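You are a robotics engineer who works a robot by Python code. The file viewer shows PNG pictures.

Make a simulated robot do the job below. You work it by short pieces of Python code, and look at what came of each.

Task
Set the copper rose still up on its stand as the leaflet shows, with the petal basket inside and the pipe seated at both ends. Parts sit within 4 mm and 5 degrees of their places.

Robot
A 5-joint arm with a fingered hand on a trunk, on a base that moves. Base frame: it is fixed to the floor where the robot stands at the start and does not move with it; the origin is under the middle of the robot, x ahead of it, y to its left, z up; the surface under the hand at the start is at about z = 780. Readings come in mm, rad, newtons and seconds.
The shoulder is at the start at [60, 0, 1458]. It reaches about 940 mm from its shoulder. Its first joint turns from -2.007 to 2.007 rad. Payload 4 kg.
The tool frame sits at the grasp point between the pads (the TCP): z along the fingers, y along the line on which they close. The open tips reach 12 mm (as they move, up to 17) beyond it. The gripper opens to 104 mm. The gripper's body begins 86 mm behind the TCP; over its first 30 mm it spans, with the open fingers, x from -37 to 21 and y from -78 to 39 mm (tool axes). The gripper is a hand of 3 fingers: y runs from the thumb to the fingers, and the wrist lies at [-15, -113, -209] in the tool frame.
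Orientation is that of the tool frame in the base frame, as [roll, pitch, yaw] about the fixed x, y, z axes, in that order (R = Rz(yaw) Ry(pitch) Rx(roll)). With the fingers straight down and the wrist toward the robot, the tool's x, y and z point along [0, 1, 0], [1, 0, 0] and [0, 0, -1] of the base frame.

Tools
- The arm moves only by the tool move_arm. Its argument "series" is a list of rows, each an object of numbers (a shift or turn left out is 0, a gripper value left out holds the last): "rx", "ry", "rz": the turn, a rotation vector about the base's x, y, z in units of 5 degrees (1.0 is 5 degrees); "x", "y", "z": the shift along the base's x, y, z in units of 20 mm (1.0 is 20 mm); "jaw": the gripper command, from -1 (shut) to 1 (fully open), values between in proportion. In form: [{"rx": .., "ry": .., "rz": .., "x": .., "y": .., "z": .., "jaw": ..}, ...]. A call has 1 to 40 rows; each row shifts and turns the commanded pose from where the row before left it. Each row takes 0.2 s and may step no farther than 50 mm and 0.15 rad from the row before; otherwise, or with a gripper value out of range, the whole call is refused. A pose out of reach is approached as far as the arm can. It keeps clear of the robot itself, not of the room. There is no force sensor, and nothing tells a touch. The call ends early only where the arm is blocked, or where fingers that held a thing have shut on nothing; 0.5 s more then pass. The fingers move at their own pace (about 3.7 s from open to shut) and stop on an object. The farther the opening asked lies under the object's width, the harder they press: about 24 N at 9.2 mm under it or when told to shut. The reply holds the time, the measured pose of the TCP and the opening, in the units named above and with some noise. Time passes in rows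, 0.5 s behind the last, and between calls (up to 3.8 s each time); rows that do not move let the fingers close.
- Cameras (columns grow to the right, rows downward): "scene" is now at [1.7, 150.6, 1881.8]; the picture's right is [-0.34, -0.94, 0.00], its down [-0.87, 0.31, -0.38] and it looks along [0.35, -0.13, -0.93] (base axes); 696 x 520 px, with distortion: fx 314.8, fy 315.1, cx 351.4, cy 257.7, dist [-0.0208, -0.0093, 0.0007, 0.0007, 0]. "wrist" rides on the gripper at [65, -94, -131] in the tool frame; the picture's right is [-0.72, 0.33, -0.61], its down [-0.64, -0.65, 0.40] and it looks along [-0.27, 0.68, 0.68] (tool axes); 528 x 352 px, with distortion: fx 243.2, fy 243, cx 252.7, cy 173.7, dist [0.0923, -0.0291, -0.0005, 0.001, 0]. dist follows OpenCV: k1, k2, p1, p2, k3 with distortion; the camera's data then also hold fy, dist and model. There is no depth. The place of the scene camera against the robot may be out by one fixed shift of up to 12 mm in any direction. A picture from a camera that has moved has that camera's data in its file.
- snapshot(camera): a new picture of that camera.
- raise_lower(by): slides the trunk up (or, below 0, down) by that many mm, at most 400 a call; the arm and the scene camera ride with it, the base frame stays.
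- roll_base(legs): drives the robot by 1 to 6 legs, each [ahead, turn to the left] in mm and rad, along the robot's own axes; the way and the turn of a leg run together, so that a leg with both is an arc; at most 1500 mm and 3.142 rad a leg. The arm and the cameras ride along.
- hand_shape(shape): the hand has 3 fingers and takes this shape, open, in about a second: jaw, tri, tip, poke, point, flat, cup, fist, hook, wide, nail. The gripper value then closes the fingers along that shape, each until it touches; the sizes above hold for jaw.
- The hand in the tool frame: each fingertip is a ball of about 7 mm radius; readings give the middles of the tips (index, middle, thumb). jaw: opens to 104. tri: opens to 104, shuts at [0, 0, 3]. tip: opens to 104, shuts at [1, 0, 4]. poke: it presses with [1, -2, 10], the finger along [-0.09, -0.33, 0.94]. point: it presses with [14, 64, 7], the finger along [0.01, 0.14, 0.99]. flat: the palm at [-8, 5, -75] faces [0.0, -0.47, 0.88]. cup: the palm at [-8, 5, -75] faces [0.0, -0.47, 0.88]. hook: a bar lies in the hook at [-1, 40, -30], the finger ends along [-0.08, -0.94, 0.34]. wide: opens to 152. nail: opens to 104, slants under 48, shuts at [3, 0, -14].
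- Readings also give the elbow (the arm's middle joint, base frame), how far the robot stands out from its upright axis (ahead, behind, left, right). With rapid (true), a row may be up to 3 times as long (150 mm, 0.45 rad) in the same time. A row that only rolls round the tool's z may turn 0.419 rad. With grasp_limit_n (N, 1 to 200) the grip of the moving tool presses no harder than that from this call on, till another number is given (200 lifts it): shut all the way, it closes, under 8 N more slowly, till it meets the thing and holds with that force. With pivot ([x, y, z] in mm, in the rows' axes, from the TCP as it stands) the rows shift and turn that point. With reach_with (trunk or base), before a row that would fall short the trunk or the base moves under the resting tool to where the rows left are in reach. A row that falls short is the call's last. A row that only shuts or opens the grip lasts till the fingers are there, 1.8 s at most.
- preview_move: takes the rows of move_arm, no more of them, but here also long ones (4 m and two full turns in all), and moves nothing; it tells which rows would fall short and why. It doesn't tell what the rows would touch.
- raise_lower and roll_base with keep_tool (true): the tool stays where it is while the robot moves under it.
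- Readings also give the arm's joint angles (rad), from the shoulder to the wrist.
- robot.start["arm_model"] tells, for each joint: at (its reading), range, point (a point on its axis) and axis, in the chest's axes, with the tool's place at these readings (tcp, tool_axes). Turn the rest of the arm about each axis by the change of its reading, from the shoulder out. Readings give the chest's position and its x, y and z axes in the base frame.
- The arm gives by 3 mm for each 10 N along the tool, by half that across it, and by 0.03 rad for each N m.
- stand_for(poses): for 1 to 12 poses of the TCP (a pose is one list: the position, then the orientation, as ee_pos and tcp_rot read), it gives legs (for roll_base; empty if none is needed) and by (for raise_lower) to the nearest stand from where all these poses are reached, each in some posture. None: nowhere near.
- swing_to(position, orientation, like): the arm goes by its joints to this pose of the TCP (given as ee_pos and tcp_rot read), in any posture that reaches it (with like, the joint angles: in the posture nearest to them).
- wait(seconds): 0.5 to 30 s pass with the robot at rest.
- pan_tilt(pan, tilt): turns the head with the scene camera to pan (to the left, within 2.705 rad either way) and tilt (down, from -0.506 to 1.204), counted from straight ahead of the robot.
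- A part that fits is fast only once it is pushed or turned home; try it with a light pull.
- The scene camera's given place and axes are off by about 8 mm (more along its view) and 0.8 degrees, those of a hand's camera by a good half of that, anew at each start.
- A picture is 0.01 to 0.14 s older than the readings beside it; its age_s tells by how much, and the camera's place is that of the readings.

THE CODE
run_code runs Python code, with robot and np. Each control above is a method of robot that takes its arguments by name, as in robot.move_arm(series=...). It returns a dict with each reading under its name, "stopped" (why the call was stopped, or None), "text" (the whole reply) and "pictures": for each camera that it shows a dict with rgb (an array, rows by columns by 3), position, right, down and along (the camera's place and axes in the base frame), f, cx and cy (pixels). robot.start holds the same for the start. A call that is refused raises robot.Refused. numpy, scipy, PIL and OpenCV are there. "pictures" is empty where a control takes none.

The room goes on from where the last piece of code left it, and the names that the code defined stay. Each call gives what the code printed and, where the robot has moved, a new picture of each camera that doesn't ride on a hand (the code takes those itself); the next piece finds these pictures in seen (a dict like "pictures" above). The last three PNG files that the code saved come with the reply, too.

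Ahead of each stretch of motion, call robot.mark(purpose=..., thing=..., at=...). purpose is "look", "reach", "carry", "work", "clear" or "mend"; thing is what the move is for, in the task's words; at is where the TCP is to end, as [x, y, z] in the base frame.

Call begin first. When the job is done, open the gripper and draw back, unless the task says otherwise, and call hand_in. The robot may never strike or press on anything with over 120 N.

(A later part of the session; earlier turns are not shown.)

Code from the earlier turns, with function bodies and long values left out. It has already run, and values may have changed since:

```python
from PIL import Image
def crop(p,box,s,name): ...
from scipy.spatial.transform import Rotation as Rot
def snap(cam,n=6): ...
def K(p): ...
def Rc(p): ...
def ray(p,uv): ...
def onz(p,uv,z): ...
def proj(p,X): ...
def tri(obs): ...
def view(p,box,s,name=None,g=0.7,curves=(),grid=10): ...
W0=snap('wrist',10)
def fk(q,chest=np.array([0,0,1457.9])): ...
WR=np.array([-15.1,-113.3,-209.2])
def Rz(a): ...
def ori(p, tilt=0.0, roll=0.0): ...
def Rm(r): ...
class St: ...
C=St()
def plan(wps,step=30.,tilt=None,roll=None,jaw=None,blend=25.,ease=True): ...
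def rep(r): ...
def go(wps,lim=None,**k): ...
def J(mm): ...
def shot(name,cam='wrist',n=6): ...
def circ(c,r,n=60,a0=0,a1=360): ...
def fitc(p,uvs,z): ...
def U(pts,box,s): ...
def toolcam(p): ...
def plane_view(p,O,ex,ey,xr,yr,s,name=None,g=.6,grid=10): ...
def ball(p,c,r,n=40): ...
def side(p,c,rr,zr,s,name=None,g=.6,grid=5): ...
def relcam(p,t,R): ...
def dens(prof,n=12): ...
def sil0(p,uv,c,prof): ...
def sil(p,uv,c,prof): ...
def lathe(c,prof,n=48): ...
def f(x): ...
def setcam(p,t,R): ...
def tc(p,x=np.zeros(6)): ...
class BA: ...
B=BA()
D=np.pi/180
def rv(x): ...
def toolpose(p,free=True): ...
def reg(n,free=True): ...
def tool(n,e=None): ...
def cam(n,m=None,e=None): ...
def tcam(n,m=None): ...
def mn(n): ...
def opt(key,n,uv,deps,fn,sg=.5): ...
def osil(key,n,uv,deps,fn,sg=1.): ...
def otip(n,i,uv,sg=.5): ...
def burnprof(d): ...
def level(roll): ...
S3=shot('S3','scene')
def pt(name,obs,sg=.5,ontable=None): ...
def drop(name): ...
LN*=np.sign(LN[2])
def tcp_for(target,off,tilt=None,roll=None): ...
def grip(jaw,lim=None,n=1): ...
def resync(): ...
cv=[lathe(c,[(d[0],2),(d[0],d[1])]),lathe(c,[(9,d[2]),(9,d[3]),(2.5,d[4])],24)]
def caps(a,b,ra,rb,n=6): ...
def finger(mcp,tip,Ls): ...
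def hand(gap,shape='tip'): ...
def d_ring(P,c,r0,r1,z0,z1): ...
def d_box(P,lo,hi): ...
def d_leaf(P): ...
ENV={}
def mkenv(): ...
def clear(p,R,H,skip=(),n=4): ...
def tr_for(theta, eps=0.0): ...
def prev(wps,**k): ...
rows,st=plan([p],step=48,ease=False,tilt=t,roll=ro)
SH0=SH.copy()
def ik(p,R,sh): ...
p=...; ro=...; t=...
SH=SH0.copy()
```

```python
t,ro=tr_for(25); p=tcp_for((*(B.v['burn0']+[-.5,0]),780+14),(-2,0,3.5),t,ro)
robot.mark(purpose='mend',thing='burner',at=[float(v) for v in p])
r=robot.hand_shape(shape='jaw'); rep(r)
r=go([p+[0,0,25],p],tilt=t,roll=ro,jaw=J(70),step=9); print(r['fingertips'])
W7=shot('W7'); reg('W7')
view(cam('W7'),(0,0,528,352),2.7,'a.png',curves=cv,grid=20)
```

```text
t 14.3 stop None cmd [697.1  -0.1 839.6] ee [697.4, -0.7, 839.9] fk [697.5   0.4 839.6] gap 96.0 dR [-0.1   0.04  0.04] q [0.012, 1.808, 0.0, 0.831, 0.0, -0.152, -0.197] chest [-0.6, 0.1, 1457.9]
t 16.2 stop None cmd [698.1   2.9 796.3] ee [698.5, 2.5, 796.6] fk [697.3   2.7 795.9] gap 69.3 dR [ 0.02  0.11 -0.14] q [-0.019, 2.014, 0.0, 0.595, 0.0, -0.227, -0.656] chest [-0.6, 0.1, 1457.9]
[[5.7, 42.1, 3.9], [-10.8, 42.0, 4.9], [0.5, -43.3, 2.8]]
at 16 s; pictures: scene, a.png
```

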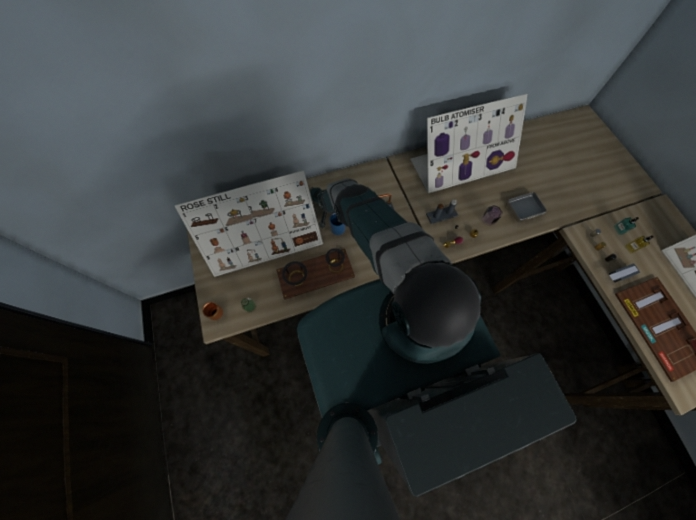

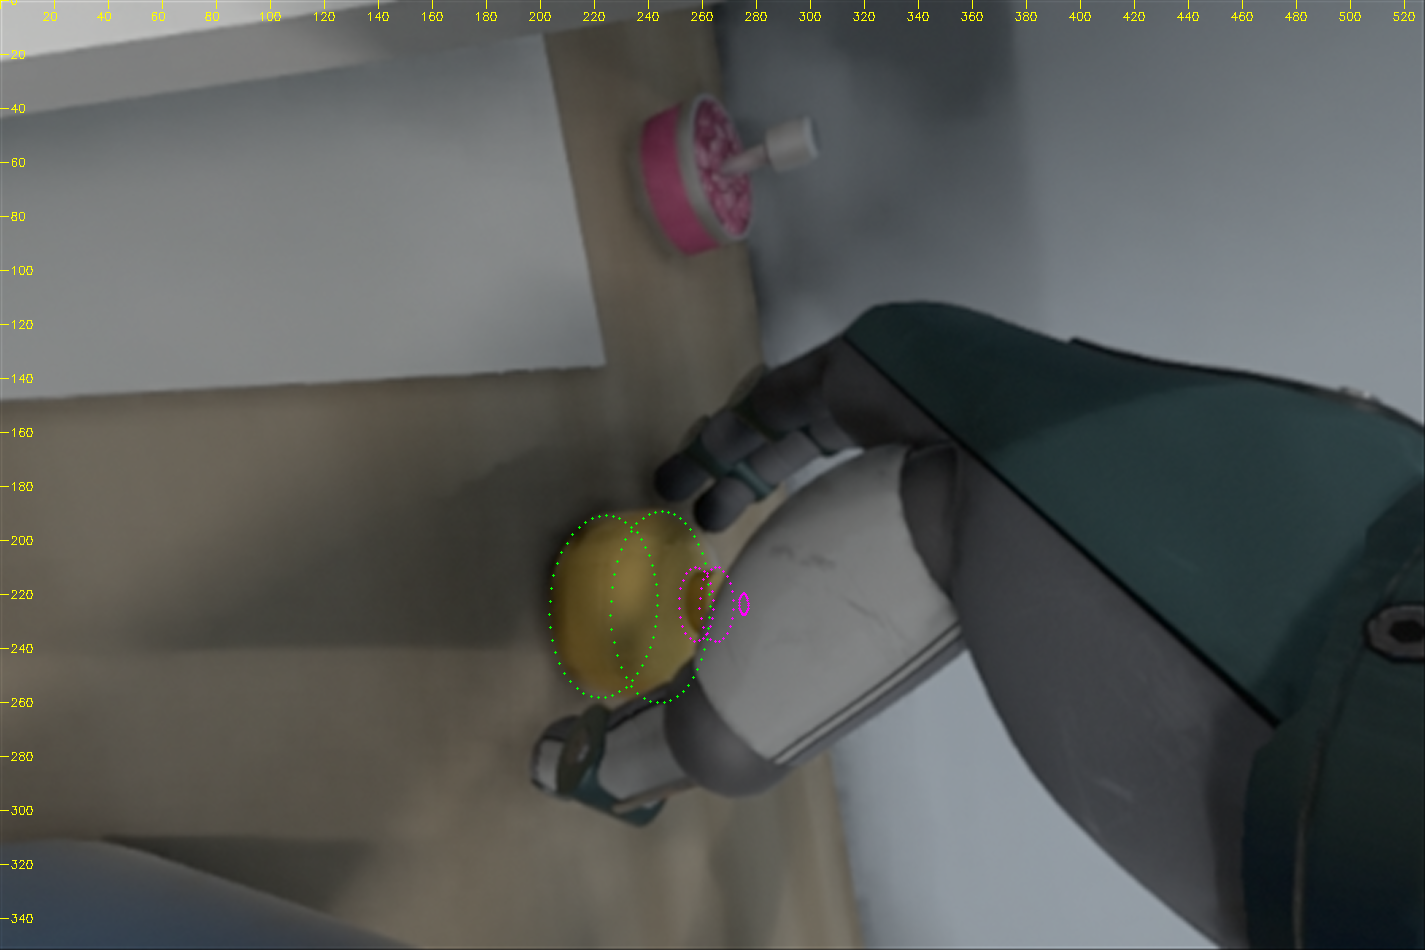

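```python
r=grip(-1,14)
W8=shot('W8'); reg('W8')
robot.mark(purpose='carry',thing='burner',at=[334,208,796])
r=go(C.p+[0,-4,30],step=8); print(r['fingertips'])
W9=shot('W9'); reg('W9')
view(cam('W9'),(0,0,528,352),2.7,'a.png',grid=20)
a=view(W7,(215,20,315,110),7); b=view(W9,(190,20,290,110),7); Image.fromarray(np.hstack([a,b])).save('b.png')
print(onz(cam('W7'),(250,68),780),onz(cam('W7'),(224,135.5),783),onz(cam('W3'),(146,184),783))
```

```text
t 18.0 stop None cmd [698.1   2.9 796.3] ee [698.6, 2.6, 796.7] fk [697.4   2.7 795.9] gap 41.8 dR [ 0.21  0.02 -0.23] q [-0.019, 2.014, 0.0, 0.595, 0.0, -0.227, -0.656] chest [-0.5, 0.1, 1457.9]
[[6.1, 28.4, 3.8], [-11.5, 27.9, 3.4], [-0.1, -29.3, 2.4]]
t 19.4 stop None cmd [698.1  -1.1 826.3] ee [699.2, -1.7, 827.4] fk [697.9  -0.6 826.3] gap 41.6 dR [-0.15  0.07  0.02] q [-0.014, 1.861, 0.0, 0.827, 0.0, -0.305, -0.66] chest [-0.5, 0.1, 1457.9]
[[7.1, 27.0, 4.6], [-10.7, 27.3, 3.6], [-0.3, -30.1, 2.8]]
[788.03521424 126.20089881 780.        ] [718.34562362  63.92062015 783.        ] [717.66874237  64.03105686 783.        ]
at 19 s; pictures: scene, a.png, b.png
```

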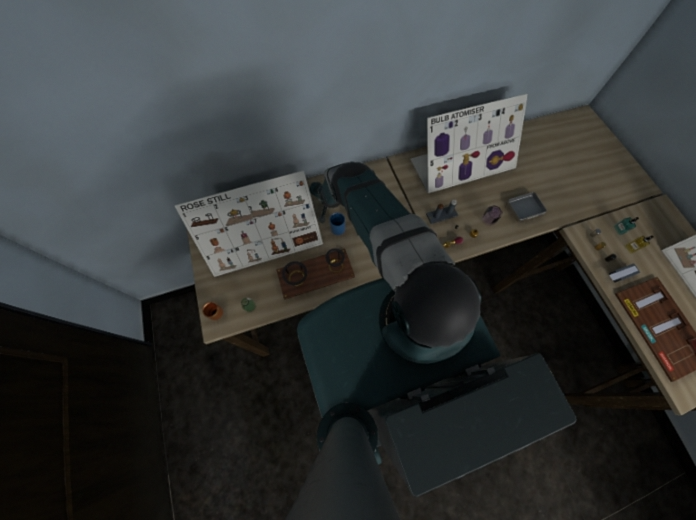

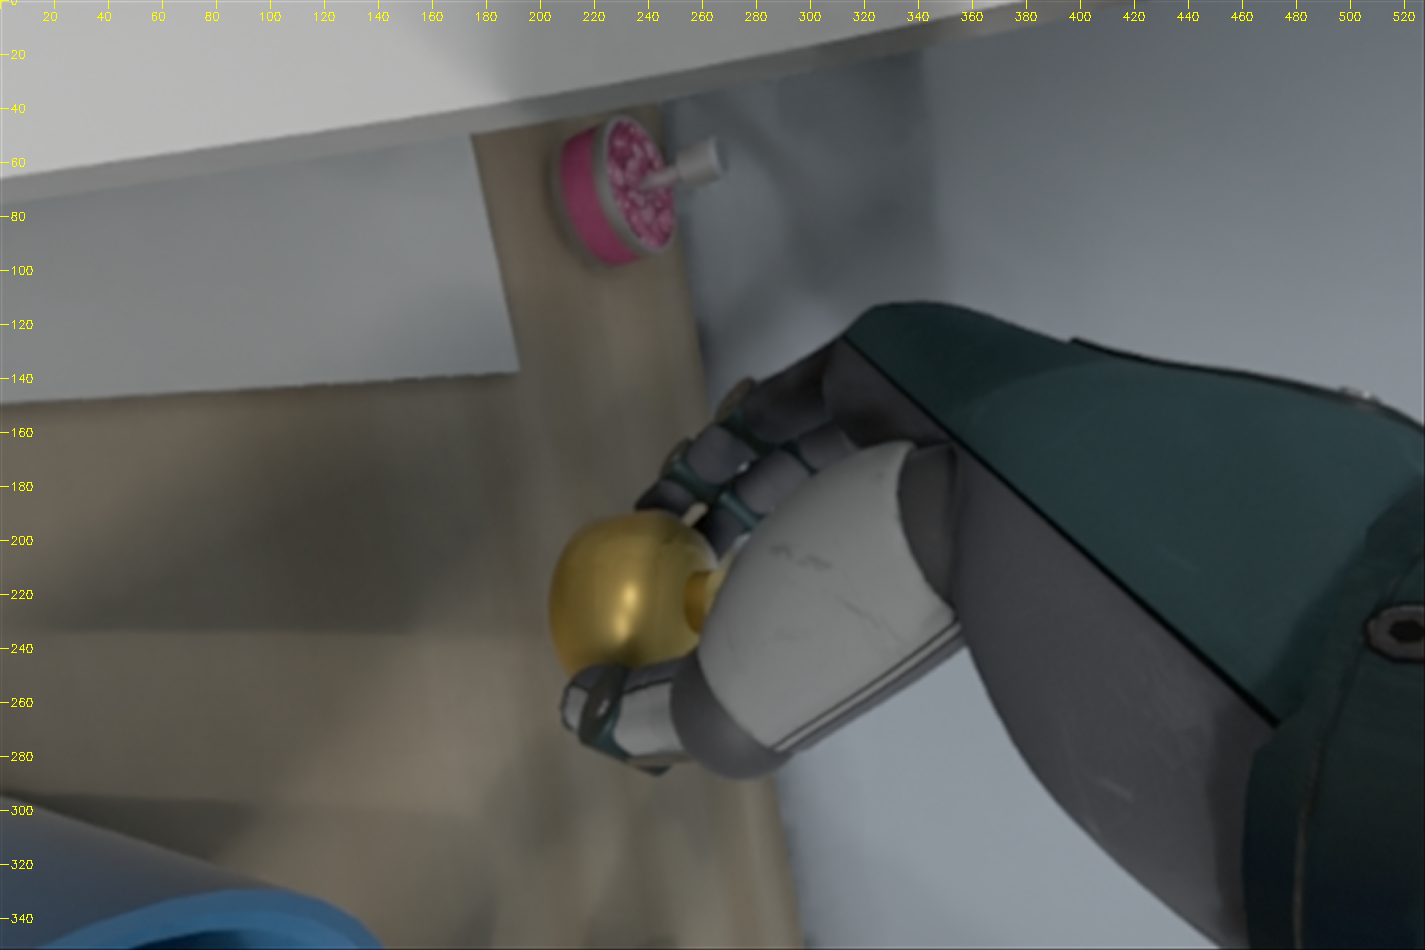

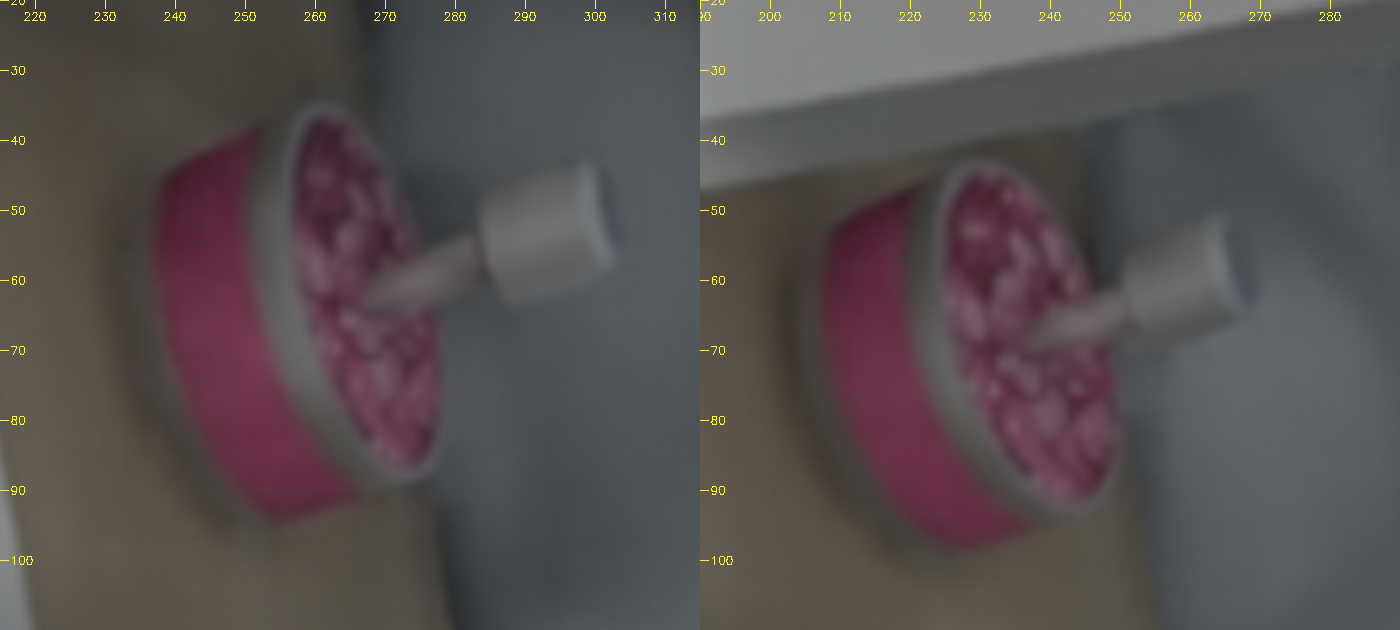

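```python
pt('lbase',dict(W3=(146,184),W7=(224.3,135.3),W9=(192,138)),sg=.6,ontable=(3,1.5))
B.var('bask0',[755,115]); B.var('baskd',[22,22,7,50,38])
bf=lambda k:(lambda c,d,z:((*c,z[0]),k(d)))
dp=['bask0','baskd','zt']
osil('bask','W7',U([(322,100),(402,486),(443,410),(400,190),(275,524),(200,150),(330,506),(130,260),(160,430)],(215,20),7),dp,bf(lambda d:[(d[0],0),(d[0],d[1])]))
osil('bask','W9',U([(280,157),(378,517),(421,430),(370,240),(255,550),(170,205),(100,320),(140,470)],(190,20),7),dp,bf(lambda d:[(d[0],0),(d[0],d[1])]))
osil('knob','W7',U([(530,176),(560,293),(478,235),(622,220)],(215,20),7),dp,bf(lambda d:[(d[2],d[4]),(d[2],d[3])]))
osil('knob','W9',U([(470,232),(500,338),(421,290),(556,265)],(190,20),7),dp,bf(lambda d:[(d[2],d[4]),(d[2],d[3])]))
opt('knobtop','W7',U((602,216),(215,20),7),dp,lambda c,d,z:(*c,z[0]+d[3]),.7)
opt('knobtop','W9',U((531,268),(190,20),7),dp,lambda c,d,z:(*c,z[0]+d[3]),.7)
otip('W7',0,(250.5,178.3),.7); otip('W7',1,(264.5,189.5),.7); otip('W4',0,(246.8,200.2))
B.solve(6); B.show(['mw','zt','zb','bask0','baskd','L','Rr','lbase'],bad=1.3)
for shp in('jaw','tip'):
 for th in(45,50,55,60,65,70):
  for eps in (0,-10):
    t,ro=tr_for(th,eps)
    for hh,gap in((17,48),(54,26)):
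        if shp=='jaw' and hh>30: continue
        p=tcp_for((*B.v['Rr'],B.v['zb'][0]+hh+6),(0,0,3.5),t,ro); R=ori(p,t,ro); q=ik(p,R,np.r_[SH,1458-120])
        p2=tcp_for((385,105,B.v['zb'][0]+hh+6),(0,0,3.5),t,ro); q2=ik(p2,ori(p2,t,ro),np.r_[SH,1458-120])
        print(shp,th,eps,hh,round(np.arctan2(R[1,1],R[0,1])/D),np.round([q[0],2.4958-t-q[0]-q[1],q2[0],2.4958-t-q2[0]-q2[1]],2),clear(p,R,hand(gap,shp),n=4))
```

```text
mw [-3.17  1.9  -1.84 -0.08 -0.05  0.62] +- [0.5 0.7 0.8 0.1 0.1 0.1]
zt [780.18] +- [1.]
zb [788.96] +- [3.4]
bask0 [778.75 121.7 ] +- [2.  0.8]
baskd [ 22.62  22.4    6.82  52.9  -23.24] +- [0.4 0.8 0.6 0.6 3.5]
L [422.13 200.19] +- [1.8 1.1]
Rr [419.68  49.66] +- [1.4 1.1]
lbase [717.49  63.68 783.08] +- [1.3 0.5 1.2]
jaw 45 0 17 55 [ 1.59 -1.52  1.62 -1.59] [(-6.9, 'middle', 'Rrpost39'), (2.3, 'index', 'Rrpost39'), (8.8, 'index', 'Rrrim'), (10.2, 'palm', 'Rrring')]
jaw 45 -10 17 61 [ 1.52 -1.35  1.55 -1.42] [(-4.3, 'middle', 'Rrpost39'), (3.3, 'index', 'Rrrim'), (5.2, 'index', 'Rrpost39'), (6.1, 'index', 'board')]
jaw 50 0 17 58 [ 1.64 -1.61  1.67 -1.67] [(-6.1, 'middle', 'Rrpost39'), (3.2, 'index', 'Rrpost39'), (8.4, 'index', 'Rrrim'), (11.1, 'index', 'board')]
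jaw 50 -10 17 63 [ 1.57 -1.45  1.6  -1.52] [(-2.9, 'middle', 'Rrpost39'), (3.0, 'index', 'Rrrim'), (5.7, 'index', 'board'), (5.8, 'index', 'Rrpost39')]
jaw 55 0 17 60 [ 1.69 -1.69  1.72 -1.75] [(-4.7, 'middle', 'Rrpost39'), (3.9, 'index', 'Rrpost39'), (8.2, 'index', 'Rrrim'), (10.8, 'index', 'board')]
jaw 55 -10 17 65 [ 1.62 -1.55  1.66 -1.61] [(-1.5, 'middle', 'Rrpost39'), (2.7, 'index', 'Rrrim'), (5.5, 'index', 'board'), (6.2, 'index', 'Rrpost39')]
jaw 60 0 17 62 [ 1.74 -1.77  1.78 -1.83] [(-3.2, 'middle', 'Rrpost39'), (4.4, 'index', 'Rrpost39'), (7.9, 'index', 'Rrrim'), (10.6, 'index', 'board')]
jaw 60 -10 17 66 [ 1.68 -1.64  1.71 -1.7 ] [(-0.3, 'middle', 'Rrpost39'), (2.4, 'index', 'Rrrim'), (5.2, 'index', 'board'), (6.3, 'index', 'Rrpost39')]
jaw 65 0 17 63 [ 1.8  -1.85  1.83 -1.91] [(-1.8, 'middle', 'Rrpost39'), (4.8, 'index', 'Rrpost39'), (7.7, 'index', 'Rrrim'), (10.4, 'index', 'board')]
jaw 65 -10 17 67 [ 1.74 -1.73  1.77 -1.79] [(0.9, 'middle', 'Rrpost39'), (2.2, 'index', 'Rrrim'), (5.0, 'index', 'board'), (6.3, 'index', 'Rrpost39')]
jaw 70 0 17 64 [ 1.85 -1.92  1.88 -1.97] [(-0.4, 'middle', 'Rrpost39'), (4.9, 'index', 'Rrpost39'), (7.6, 'index', 'Rrrim'), (10.2, 'index', 'board')]
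jaw 70 -10 17 68 [ 1.79 -1.81  1.82 -1.87] [(1.9, 'middle', 'Rrpost39'), (2.0, 'index', 'Rrrim'), (4.9, 'index', 'board'), (6.1, 'index', 'Rrpost39')]
tip 45 0 17 55 [ 1.59 -1.52  1.62 -1.59] [(-1.8, 'index', 'Rrpost39'), (7.4, 'middle', 'Rrring'), (10.2, 'palm', 'Rrring'), (11.7, 'thenar', 'Rrring')]
tip 45 0 54 55 [ 1.48 -1.53  1.52 -1.6 ] [(-6.0, 'middle', 'Rrring'), (-3.8, 'thumb', 'Rrring'), (-0.3, 'index', 'Rrring'), (1.0, 'index', 'Rrpost39')]
tip 45 -10 17 61 [ 1.52 -1.35  1.55 -1.42] [(1.3, 'index', 'Rrpost39'), (6.5, 'thenar', 'Rrring'), (7.4, 'index', 'Rrrim'), (10.2, 'index', 'board')]
tip 45 -10 54 61 [ 1.41 -1.35  1.44 -1.42] [(-9.6, 'middle', 'Rrring'), (-7.7, 'thumb', 'Rrring'), (2.9, 'index', 'Rrpost39'), (5.3, 'index', 'Rrring')]
tip 50 0 17 58 [ 1.64 -1.61  1.67 -1.67] [(-0.4, 'index', 'Rrpost39'), (12.0, 'middle', 'Rrring'), (12.8, 'index', 'Rrrim'), (13.0, 'thumb', 'Rrrim')]
tip 50 0 54 58 [ 1.54 -1.62  1.57 -1.69] [(-7.8, 'middle', 'Rrring'), (-2.1, 'thumb', 'Rrring'), (1.7, 'index', 'Rrpost39'), (1.7, 'index', 'Rrring')]
tip 50 -10 17 63 [ 1.57 -1.45  1.6  -1.52] [(2.3, 'index', 'Rrpost39'), (7.4, 'index', 'Rrrim'), (10.3, 'index', 'board'), (11.9, 'thenar', 'Rrring')]
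tip 50 -10 54 63 [ 1.46 -1.46  1.5  -1.53] [(-11.2, 'middle', 'Rrring'), (-6.4, 'thumb', 'Rrring'), (3.5, 'index', 'Rrpost39'), (7.3, 'index', 'Rrring')]
tip 55 0 17 60 [ 1.69 -1.69  1.72 -1.75] [(0.7, 'index', 'Rrpost39'), (12.8, 'index', 'Rrrim'), (13.0, 'thumb', 'Rrrim'), (15.7, 'index', 'board')]
tip 55 0 54 60 [ 1.59 -1.71  1.63 -1.78] [(-9.7, 'middle', 'Rrring'), (-0.2, 'thumb', 'Rrring'), (2.3, 'index', 'Rrpost39'), (3.8, 'index', 'Rrring')]
tip 55 -10 17 65 [ 1.62 -1.55  1.66 -1.61] [(3.1, 'index', 'Rrpost39'), (7.5, 'index', 'Rrrim'), (10.3, 'index', 'board'), (17.0, 'middle', 'Rrring')]
tip 55 -10 54 65 [ 1.52 -1.56  1.55 -1.63] [(-10.1, 'middle', 'Rrring'), (-5.2, 'thumb', 'Rrring'), (4.0, 'index', 'Rrpost39'), (8.7, 'thenar', 'Rrring')]
tip 60 0 17 62 [ 1.74 -1.77  1.78 -1.83] [(1.6, 'index', 'Rrpost39'), (12.9, 'index', 'Rrrim'), (13.0, 'thumb', 'Rrrim'), (15.8, 'index', 'board')]
tip 60 0 54 62 [ 1.65 -1.8   1.68 -1.86] [(-11.0, 'middle', 'Rrring'), (1.8, 'thumb', 'Rrring'), (2.8, 'index', 'Rrpost39'), (5.8, 'index', 'Rrring')]
tip 60 -10 17 66 [ 1.68 -1.64  1.71 -1.7 ] [(3.7, 'index', 'Rrpost39'), (7.5, 'index', 'Rrrim'), (10.3, 'index', 'board'), (18.2, 'thumb', 'Rrrim')]
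tip 60 -10 54 66 [ 1.58 -1.66  1.61 -1.73] [(-10.2, 'middle', 'Rrring'), (-3.5, 'thumb', 'Rrring'), (4.3, 'index', 'Rrpost39'), (9.9, 'thenar', 'Rrring')]
tip 65 0 17 63 [ 1.8  -1.85  1.83 -1.91] [(2.4, 'index', 'Rrpost39'), (12.9, 'index', 'Rrrim'), (12.9, 'thumb', 'Rrrim'), (15.7, 'thumb', 'board')]
tip 65 0 54 63 [ 1.7  -1.88  1.74 -1.94] [(-8.7, 'middle', 'Rrring'), (3.2, 'index', 'Rrpost39'), (3.9, 'thumb', 'Rrring'), (7.9, 'index', 'Rrring')]
tip 65 -10 17 67 [ 1.74 -1.73  1.77 -1.79] [(4.2, 'index', 'Rrpost39'), (7.5, 'index', 'Rrrim'), (10.4, 'index', 'board'), (18.2, 'thumb', 'Rrrim')]
tip 65 -10 54 67 [ 1.64 -1.75  1.67 -1.82] [(-7.7, 'middle', 'Rrring'), (-1.4, 'thumb', 'Rrring'), (4.6, 'index', 'Rrpost39'), (11.6, 'thenar', 'Rrring')]
tip 70 0 17 64 [ 1.85 -1.92  1.88 -1.97] [(3.0, 'index', 'Rrpost39'), (12.9, 'index', 'Rrrim'), (12.9, 'thumb', 'Rrrim'), (15.7, 'thumb', 'board')]
tip 70 0 54 64 [ 1.76 -1.95  1.79 -2.01] [(-6.1, 'middle', 'Rrring'), (3.6, 'index', 'Rrpost39'), (6.1, 'thumb', 'Rrring'), (10.0, 'index', 'Rrring')]
tip 70 -10 17 68 [ 1.79 -1.81  1.82 -1.87] [(4.4, 'index', 'Rrpost39'), (7.6, 'index', 'Rrrim'), (10.4, 'index', 'board'), (18.2, 'thumb', 'Rrrim')]
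tip 70 -10 54 68 [ 1.69 -1.84  1.73 -1.9 ] [(-5.2, 'middle', 'Rrring'), (0.8, 'thumb', 'Rrring'), (4.7, 'index', 'Rrpost39'), (13.4, 'thenar', 'Rrring')]
at 19 s; pictures: none, as the robot has not moved
```

```python
_h=hand
def hand2(gap,shape='tip'):
    H=_h(gap,shape); H['wrist']=caps((-15,-52,-127),(-15,-113,-209),28,33); return H
def d_leaf(P):
    ex=B.v['leafbl']-B.v['leafbr']; ex/=np.linalg.norm(ex); up=np.cross(ex,LN); up*=np.sign(up[2]); Q=(P-B.v['leafbr'])@np.array([ex,up,LN]).T
    return d_box(Q,(0,0,-5),(422,302,0))
ENV['leaf']=d_leaf
def elbow(p,R,sh):
    w=p+R@WR; dv=w[:2]-sh[:2]; r=np.linalg.norm(dv); dz=w[2]-sh[2]; L1,L2=341.4,356.5; dd=np.hypot(r,dz)
    if dd>L1+L2-4: return None
    a=np.arctan2(r,dz)-np.arccos((L1*L1+dd*dd-L2*L2)/(2*L1*dd)); return w,sh+L1*np.r_[np.sin(a)*dv/r,np.cos(a)]
def clear2(p,R,H,sh,skip=(),n=4):
    e=elbow(p,R,sh)
    if e is None: return [(-999,'reach','')]
    H=dict(H); H['fore']=caps(R.T@(e[0]-p),R.T@(e[1]-p),33,40,20); return clear(p,R,H,skip,n)
H=hand2(34,'jaw'); sk=[k for k in ENV if k not in('leaf','wall','table','bucket','pipe','head','coil')]
for sx,sy in((60,0),(60,-100),(60,-200),(60,-300),(60,-400),(20,-300),(20,-400),(150,0),(150,-100),(150,-200),(250,0)):
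    SH=np.array([sx,sy],float); res=[]
    for th in(-75,-60,-45,-30,-15,0,15,30,45,60):
        for eps in(0,-8):
            t,ro=tr_for(th,eps); p=tcp_for((*B.v['bask0'],826),(-2,0,3.5),t,ro); R=ori(p,t,ro)
            for sz in(1458,1400,1350,1300,1250,1200,1150,1100):
                c_=clear2(p,R,H,np.r_[SH,sz],sk,3)
                if c_[0][0]>-900: res.append((c_[0][0],th,eps,sz,c_)); break
    res.sort(reverse=True); print(sx,sy); [print('    ',x[1:]) for x in res[:3]]
SH=SH0.copy()
view(W0,(0,250,528,352),2.7,'a.png',g=.45,grid=20)
view(S3,(140,200,696,520),2.5,'b.png',g=.45,grid=20)
```

```text
60 0
     (0, -8, 1300, [(-14.6, 'fore', 'leaf'), (-12.0, 'wrist', 'leaf'), (0.7, 'middle', 'wall')])
     (-75, -8, 1350, [(-22.6, 'wrist', 'leaf'), (-4.4, 'cam', 'leaf'), (-3.7, 'fore', 'leaf')])
     (-75, 0, 1350, [(-23.3, 'wrist', 'leaf'), (-7.9, 'fore', 'leaf'), (-6.8, 'cam', 'leaf')])
60 -100
     (-60, 0, 1350, [(-2.9, 'wrist', 'leaf'), (-0.8, 'cam', 'leaf'), (11.6, 'fore', 'leaf')])
     (-60, -8, 1350, [(-4.8, 'wrist', 'leaf'), (5.3, 'cam', 'leaf'), (10.8, 'fore', 'leaf')])
     (-75, -8, 1300, [(-7.4, 'wrist', 'bucket'), (-5.3, 'fore', 'bucket'), (-0.4, 'cam', 'leaf')])
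60 -200
     (-60, -8, 1300, [(8.9, 'cam', 'leaf'), (16.5, 'wrist', 'leaf'), (26.9, 'fore', 'leaf')])
     (-45, -8, 1300, [(8.0, 'wrist', 'leaf'), (15.0, 'fore', 'leaf'), (18.0, 'cam', 'leaf')])
     (-45, 0, 1300, [(7.9, 'cam', 'leaf'), (10.1, 'wrist', 'leaf'), (19.4, 'fore', 'leaf')])
60 -300
     (-45, -8, 1200, [(19.0, 'middle', 'wall'), (20.2, 'cam', 'leaf'), (22.8, 'index', 'wall')])
     (-60, -8, 1200, [(13.4, 'cam', 'leaf'), (26.0, 'middle', 'wall'), (27.7, 'middle', 'table')])
     (-45, 0, 1200, [(10.1, 'cam', 'leaf'), (17.6, 'middle', 'wall'), (24.6, 'index', 'wall')])
60 -400
     (-60, 0, 1100, [(12.0, 'cam', 'leaf'), (17.5, 'fore', 'pipe'), (18.9, 'middle', 'wall')])
     (-75, -8, 1100, [(-9.2, 'fore', 'coil'), (-5.5, 'fore', 'pipe'), (-1.6, 'fore', 'bucket')])
     (-75, 0, 1100, [(-22.2, 'fore', 'coil'), (-13.0, 'fore', 'bucket'), (-12.8, 'wrist', 'bucket')])
20 -300
     (-60, -8, 1150, [(12.4, 'cam', 'leaf'), (27.3, 'middle', 'wall'), (27.7, 'middle', 'table')])
     (-45, 0, 1100, [(9.6, 'cam', 'leaf'), (18.6, 'middle', 'wall'), (24.1, 'wrist', 'leaf')])
     (-60, 0, 1150, [(5.7, 'cam', 'leaf'), (25.3, 'middle', 'wall'), (26.5, 'wrist', 'bucket')])
20 -400
150 0
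     (0, -8, 1458, [(-11.6, 'fore', 'leaf'), (-11.5, 'wrist', 'leaf'), (0.7, 'middle', 'wall')])
     (-75, -8, 1400, [(-20.1, 'wrist', 'leaf'), (-4.0, 'cam', 'leaf'), (-3.2, 'fore', 'leaf')])
     (-75, 0, 1400, [(-20.3, 'wrist', 'leaf'), (-6.9, 'fore', 'leaf'), (-6.6, 'cam', 'leaf')])
150 -100
     (-60, -8, 1458, [(0.9, 'wrist', 'leaf'), (6.1, 'cam', 'leaf'), (14.5, 'fore', 'leaf')])
     (-60, 0, 1400, [(-0.2, 'cam', 'leaf'), (3.0, 'wrist', 'leaf'), (15.7, 'fore', 'leaf')])
     (-45, 0, 1458, [(-4.0, 'wrist', 'leaf'), (7.1, 'cam', 'leaf'), (9.1, 'fore', 'leaf')])
150 -200
     (-45, -8, 1400, [(14.5, 'wrist', 'leaf'), (18.8, 'cam', 'leaf'), (20.8, 'fore', 'leaf')])
     (-60, -8, 1400, [(10.6, 'cam', 'leaf'), (24.3, 'wrist', 'leaf'), (27.7, 'middle', 'table')])
     (-45, 0, 1400, [(8.7, 'cam', 'leaf'), (17.3, 'wrist', 'leaf'), (20.8, 'middle', 'wall')])
250 0
     (0, -8, 1458, [(-10.8, 'fore', 'leaf'), (-10.7, 'wrist', 'leaf'), (0.8, 'middle', 'wall')])
     (-75, 0, 1458, [(-15.6, 'wrist', 'leaf'), (-6.1, 'cam', 'leaf'), (-4.7, 'fore', 'leaf')])
     (-75, -8, 1458, [(-15.9, 'wrist', 'leaf'), (-3.4, 'cam', 'leaf'), (-1.7, 'fore', 'leaf')])
at 19 s; pictures: a.png, b.png
```

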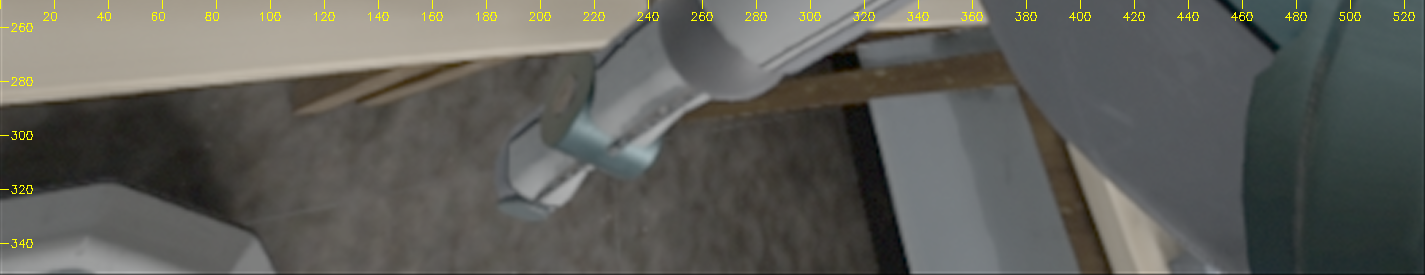

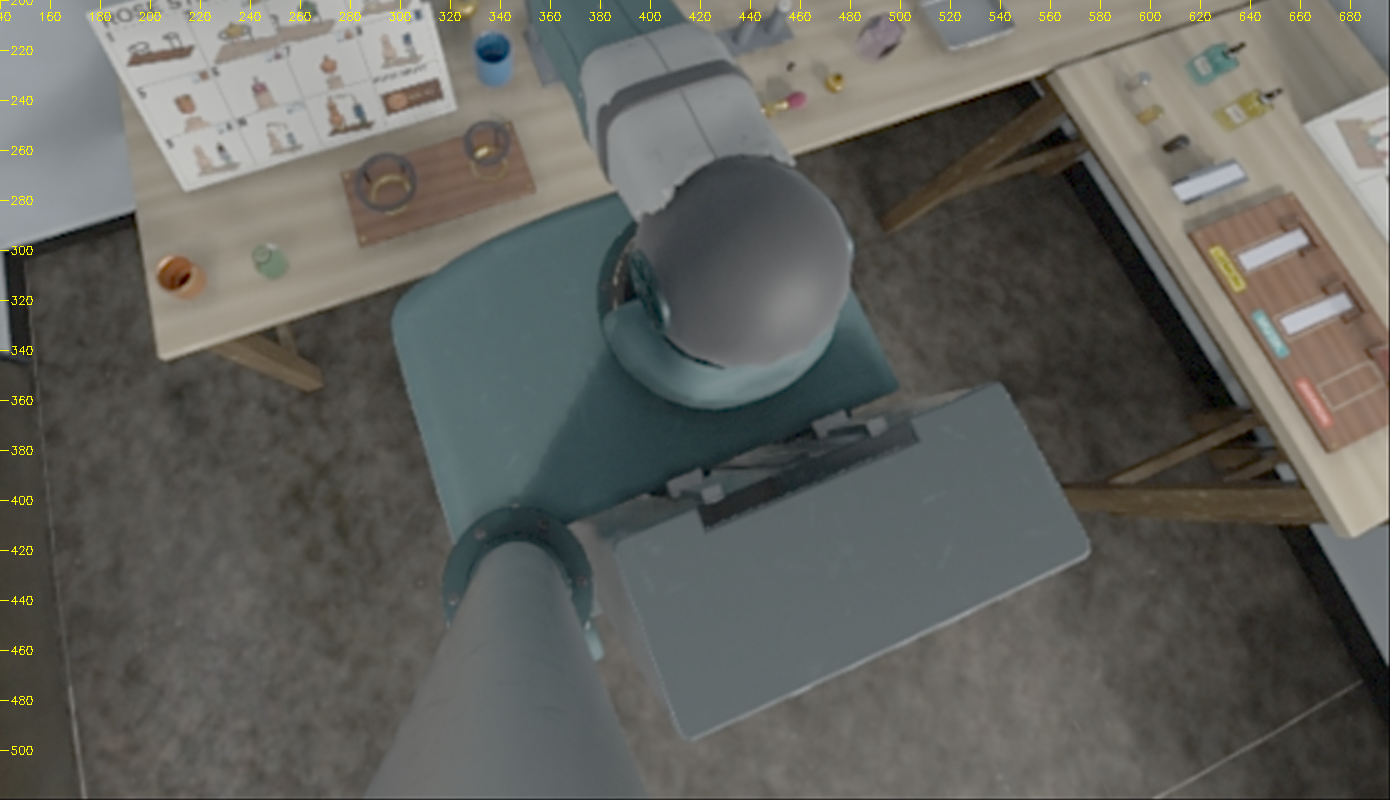

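```python
print('feet',onz(cam('S3'),[(268,354),(495,291),(585,392),(552,399)],0).round(),onz(cam('W0'),[(110,292),(133,288)],0).round())
for z in(100,200,300,400): print(z,onz(cam('W0'),[(0,323),(42,317.5),(95,336),(102,351)],z).round().tolist())
SH=np.array([60,-250.]); ps=[]
for c_,th,eps in(((779,122,826),-45,-8),((420,50,812),65,0),((422,200,812),70,0),((399,505,820),50,0)):
    t,ro=tr_for(th,eps); p=tcp_for(c_,(0,0,3.5),t,ro); R=ori(p,t,ro); ps.append([float(v) for v in np.r_[p,Rot.from_matrix(R).as_euler('xyz')]]); print(ik(p,R,np.r_[SH,1230]))
SH=SH0.copy()
print(robot.stand_for(poses=ps)['text'])
```

```text
feet [[  338.   524.     0.]
 [  225.  -903.    -0.]
 [ -471. -1091.     0.]
 [ -434.  -892.     0.]] [[ 323. -266.    0.]
 [ 326. -344.    0.]]
100 [[279.0, 6.0, 100.0], [275.0, -81.0, 100.0], [198.0, -219.0, 100.0], [154.0, -242.0, 100.0]]
200 [[277.0, 1.0, 200.0], [274.0, -76.0, 200.0], [204.0, -201.0, 200.0], [164.0, -223.0, 200.0]]
300 [[274.0, -3.0, 300.0], [272.0, -72.0, 300.0], [209.0, -184.0, 300.0], [173.0, -204.0, 300.0]]
400 [[272.0, -7.0, 400.0], [270.0, -68.0, 400.0], [215.0, -167.0, 400.0], [183.0, -184.0, 400.0]]
(np.float64(1.5781888456600874), np.float64(0.7279973453586719), np.float64(627.0961377984488))
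(np.float64(1.3705117089675807), np.float64(2.1263729844208825), np.float64(251.75968268786968))
(np.float64(1.3875496334138848), np.float64(1.8218888080459164), np.float64(353.78321876495306))
(np.float64(1.6969286985747432), np.float64(0.5149943478515677), np.float64(638.491225123728))
legs: None
by: None
at 19 s; pictures: scene
```

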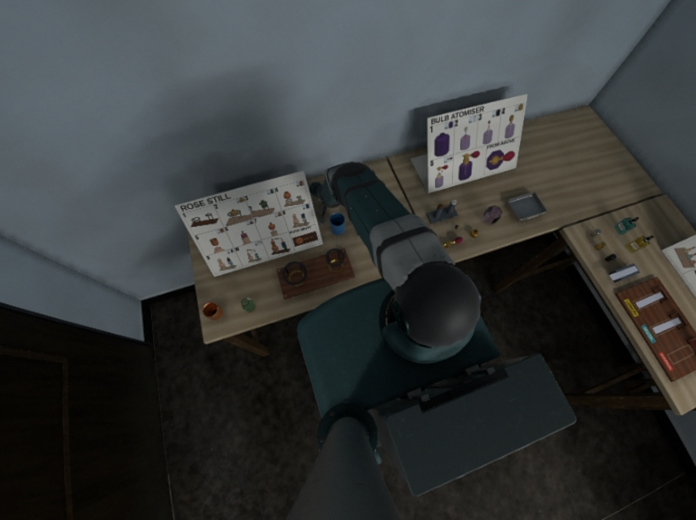

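```python
hand=hand2
def check(wps,H,skip=(),n=4,**k):
    if np.ndim(wps)==1: wps=[wps]
    k.setdefault('step',10); rows,st=plan(wps,**k); best={}
    sh=np.r_[SH,C.last['chest position'][2]]; Q=[]
    for p,t,ro,R in st:
        q=ik(p,R,sh); Q.append([np.nan]*3 if q is None else [q[0],q[1],2.4958-t-q[0]-q[1]])
        for d_,a,b in clear2(p,R,H,sh,skip,n):
            if (a,b) not in best or d_<best[(a,b)][0]: best[(a,b)]=(d_,a,b,p.round().tolist())
    Q=np.array(Q); print('joints',Q.min(0).round(2),Q.max(0).round(2))
    for x in sorted(best.values())[:n]: print('   ',x)
    return min(best.values())[0]
wp=[[690,-8,905],[560,20,985],[440,110,1000]]
if check(wp,hand(44,'jaw'),blend=50)>12:
    r=go(wp,blend=50,step=28); print(r['fingertips'])
    W10=shot('W10'); reg('W10')
def standcurves():
    zb=B.v['zb'][0]; o=[]
    for k,dk in(('L','Ld'),('Rr','Rd')):
        d=B.v[dk]; o.append(lathe((*B.v[k],zb),[(d[3],1.5),(d[1],d[0]),(d[2],d[0])]))
    return o
view(cam('W10'),(0,0,528,352),2.7,'a.png',grid=20,curves=standcurves())
```

```text
joints [ 1.2   0.85 -1.06] [ 1.84  2.24 -0.32]
    (1.2, 'index', 'leaf', [643.0, 2.0, 934.0])
    (1.4, 'palm', 'leaf', [650.0, 1.0, 929.0])
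    (13.3, 'middle', 'leaf', [602.0, 11.0, 959.0])
    (28.1, 'cam', 'leaf', [698.0, -1.0, 830.0])
Traceback (most recent call last):
  File "code28", line 23, in <module>
    view(cam('W10'),(0,0,528,352),2.7,'a.png',grid=20,curves=standcurves())
         ~~~^^^^^^^
  File "code13", line 46, in cam
    p=PIC[n]; e=B.v[n] if e is None else e
      ~~~^^^
KeyError: 'W10'
at 19 s; pictures: none, as the robot has not moved
```

```python
wp=[[690,-30,915],[540,-25,990],[440,110,1000]]
if check(wp,hand(44,'jaw'),blend=50)>12:
    r=go(wp,blend=50,step=28); print(r['fingertips'])
    W10=shot('W10'); reg('W10')
    view(cam('W10'),(0,0,528,352),2.7,'a.png',grid=20,curves=standcurves())
```

```text
joints [ 1.2   0.85 -1.06] [ 1.84  2.24 -0.32]
    (27.5, 'palm', 'leaf', [698.0, -2.0, 830.0])
    (28.7, 'cam', 'leaf', [698.0, -2.0, 830.0])
    (30.8, 'index', 'leaf', [651.0, -29.0, 934.0])
    (31.2, 'wrist', 'leaf', [698.0, -2.0, 830.0])
t 23.8 stop None cmd [ 440.  110. 1000.] ee [439.9, 109.0, 999.5] fk [440.1 109.7 999.6] gap 41.4 dR [ 0.03 -0.16  0.12] q [-0.305, 1.204, 0.0, 2.241, 0.0, -1.068, -0.66] chest [-0.5, -0.0, 1457.9]
[[7.1, 27.0, 4.6], [-10.7, 27.3, 3.6], [-0.3, -30.1, 2.8]]
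at 24 s; pictures: scene, a.png
```

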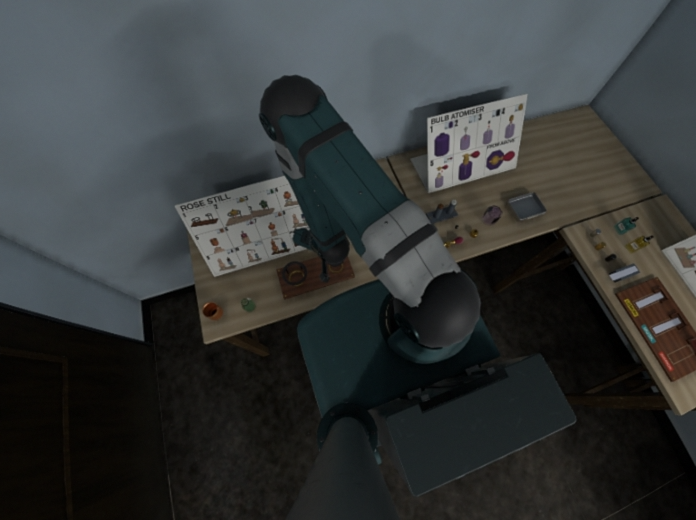

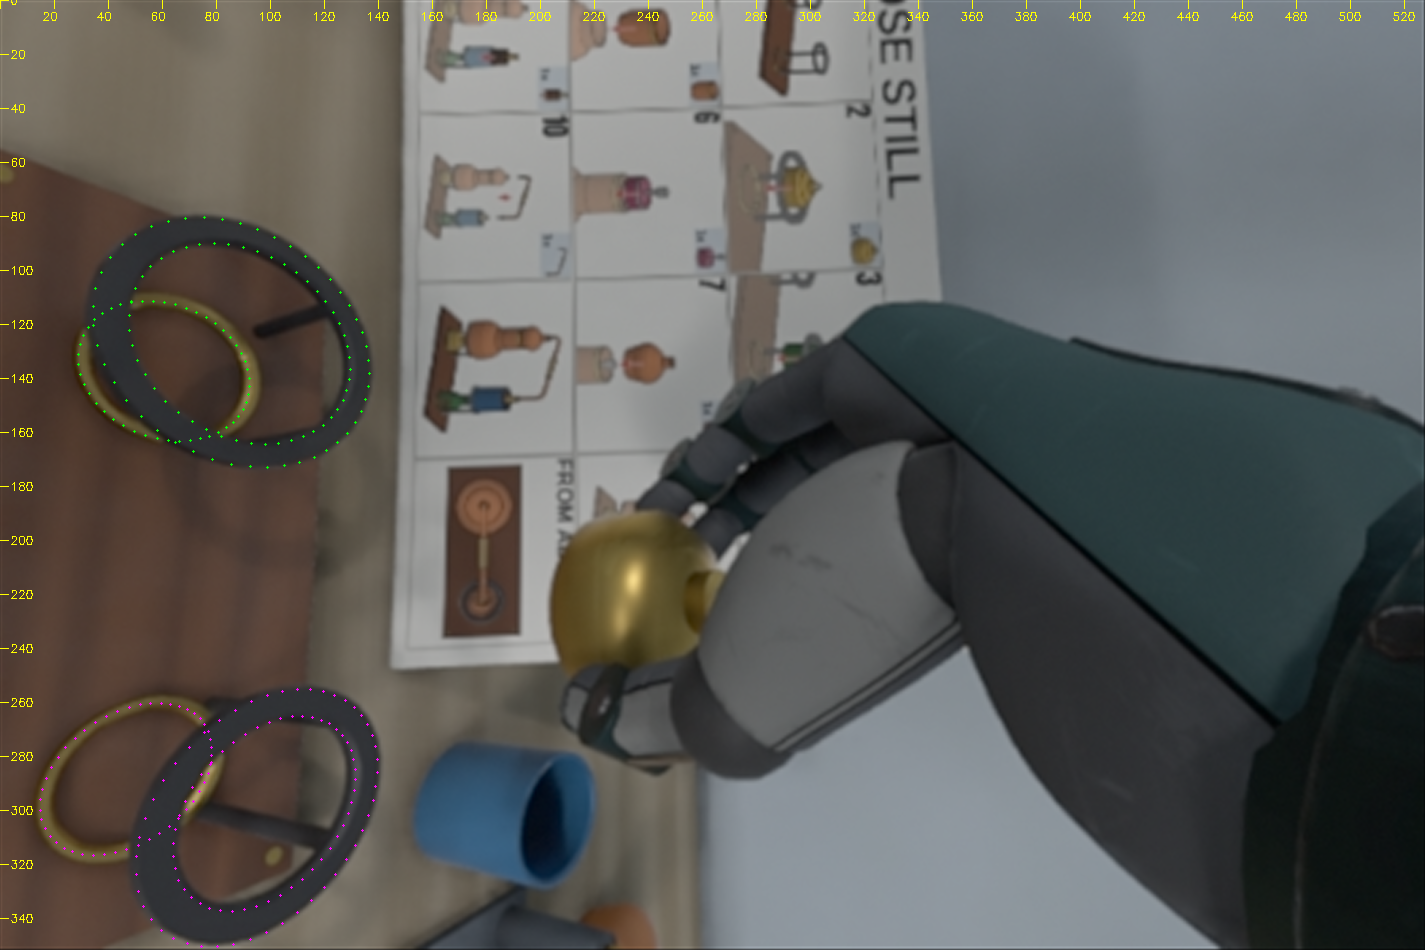

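```python
robot.mark(purpose='carry',thing='burner',at=[440,-147,1000])
r=robot.roll_base(legs=[[-120,-1.45],[290,0],[70,1.45]]); print(r['text'])
C.last=r
view(W10,(0,50,150,185),9,'a.png')
view(W10,(0,235,230,352),6,'b.png')
```

```text
t: 32.8
ee_pos: [442.3, -130.3, 998.9]
tcp_rot: [-3.141, 0.438, 2.414]
finger_gap: 41.3
shape: jaw
fingertips: [[5.7, 26.6, 3.0], [-9.5, 27.7, 4.5], [-1.0, -29.9, 3.8]]
joint angles: [-0.304, 1.204, 0.0, 2.241, 0.0, -1.066, -0.661]
elbow: [377.8, -144.3, 1547.7]
trunk travel left (down, up): [-971.0, 19.0]
robot x, y, heading: [3.0, -249.6, 0.03]
stands out: [488.0, 286.0, 326.0, 326.0]
chest position: [6.1, -252.7, 1458.8]
chest axes: [[0.9996, 0.0285, -0.0007], [-0.0285, 0.9996, -0.0002], [0.0007, 0.0002, 1.0]]
head pan, tilt: [-0.346, 1.185]
at 33 s; pictures: scene, a.png, b.png
```

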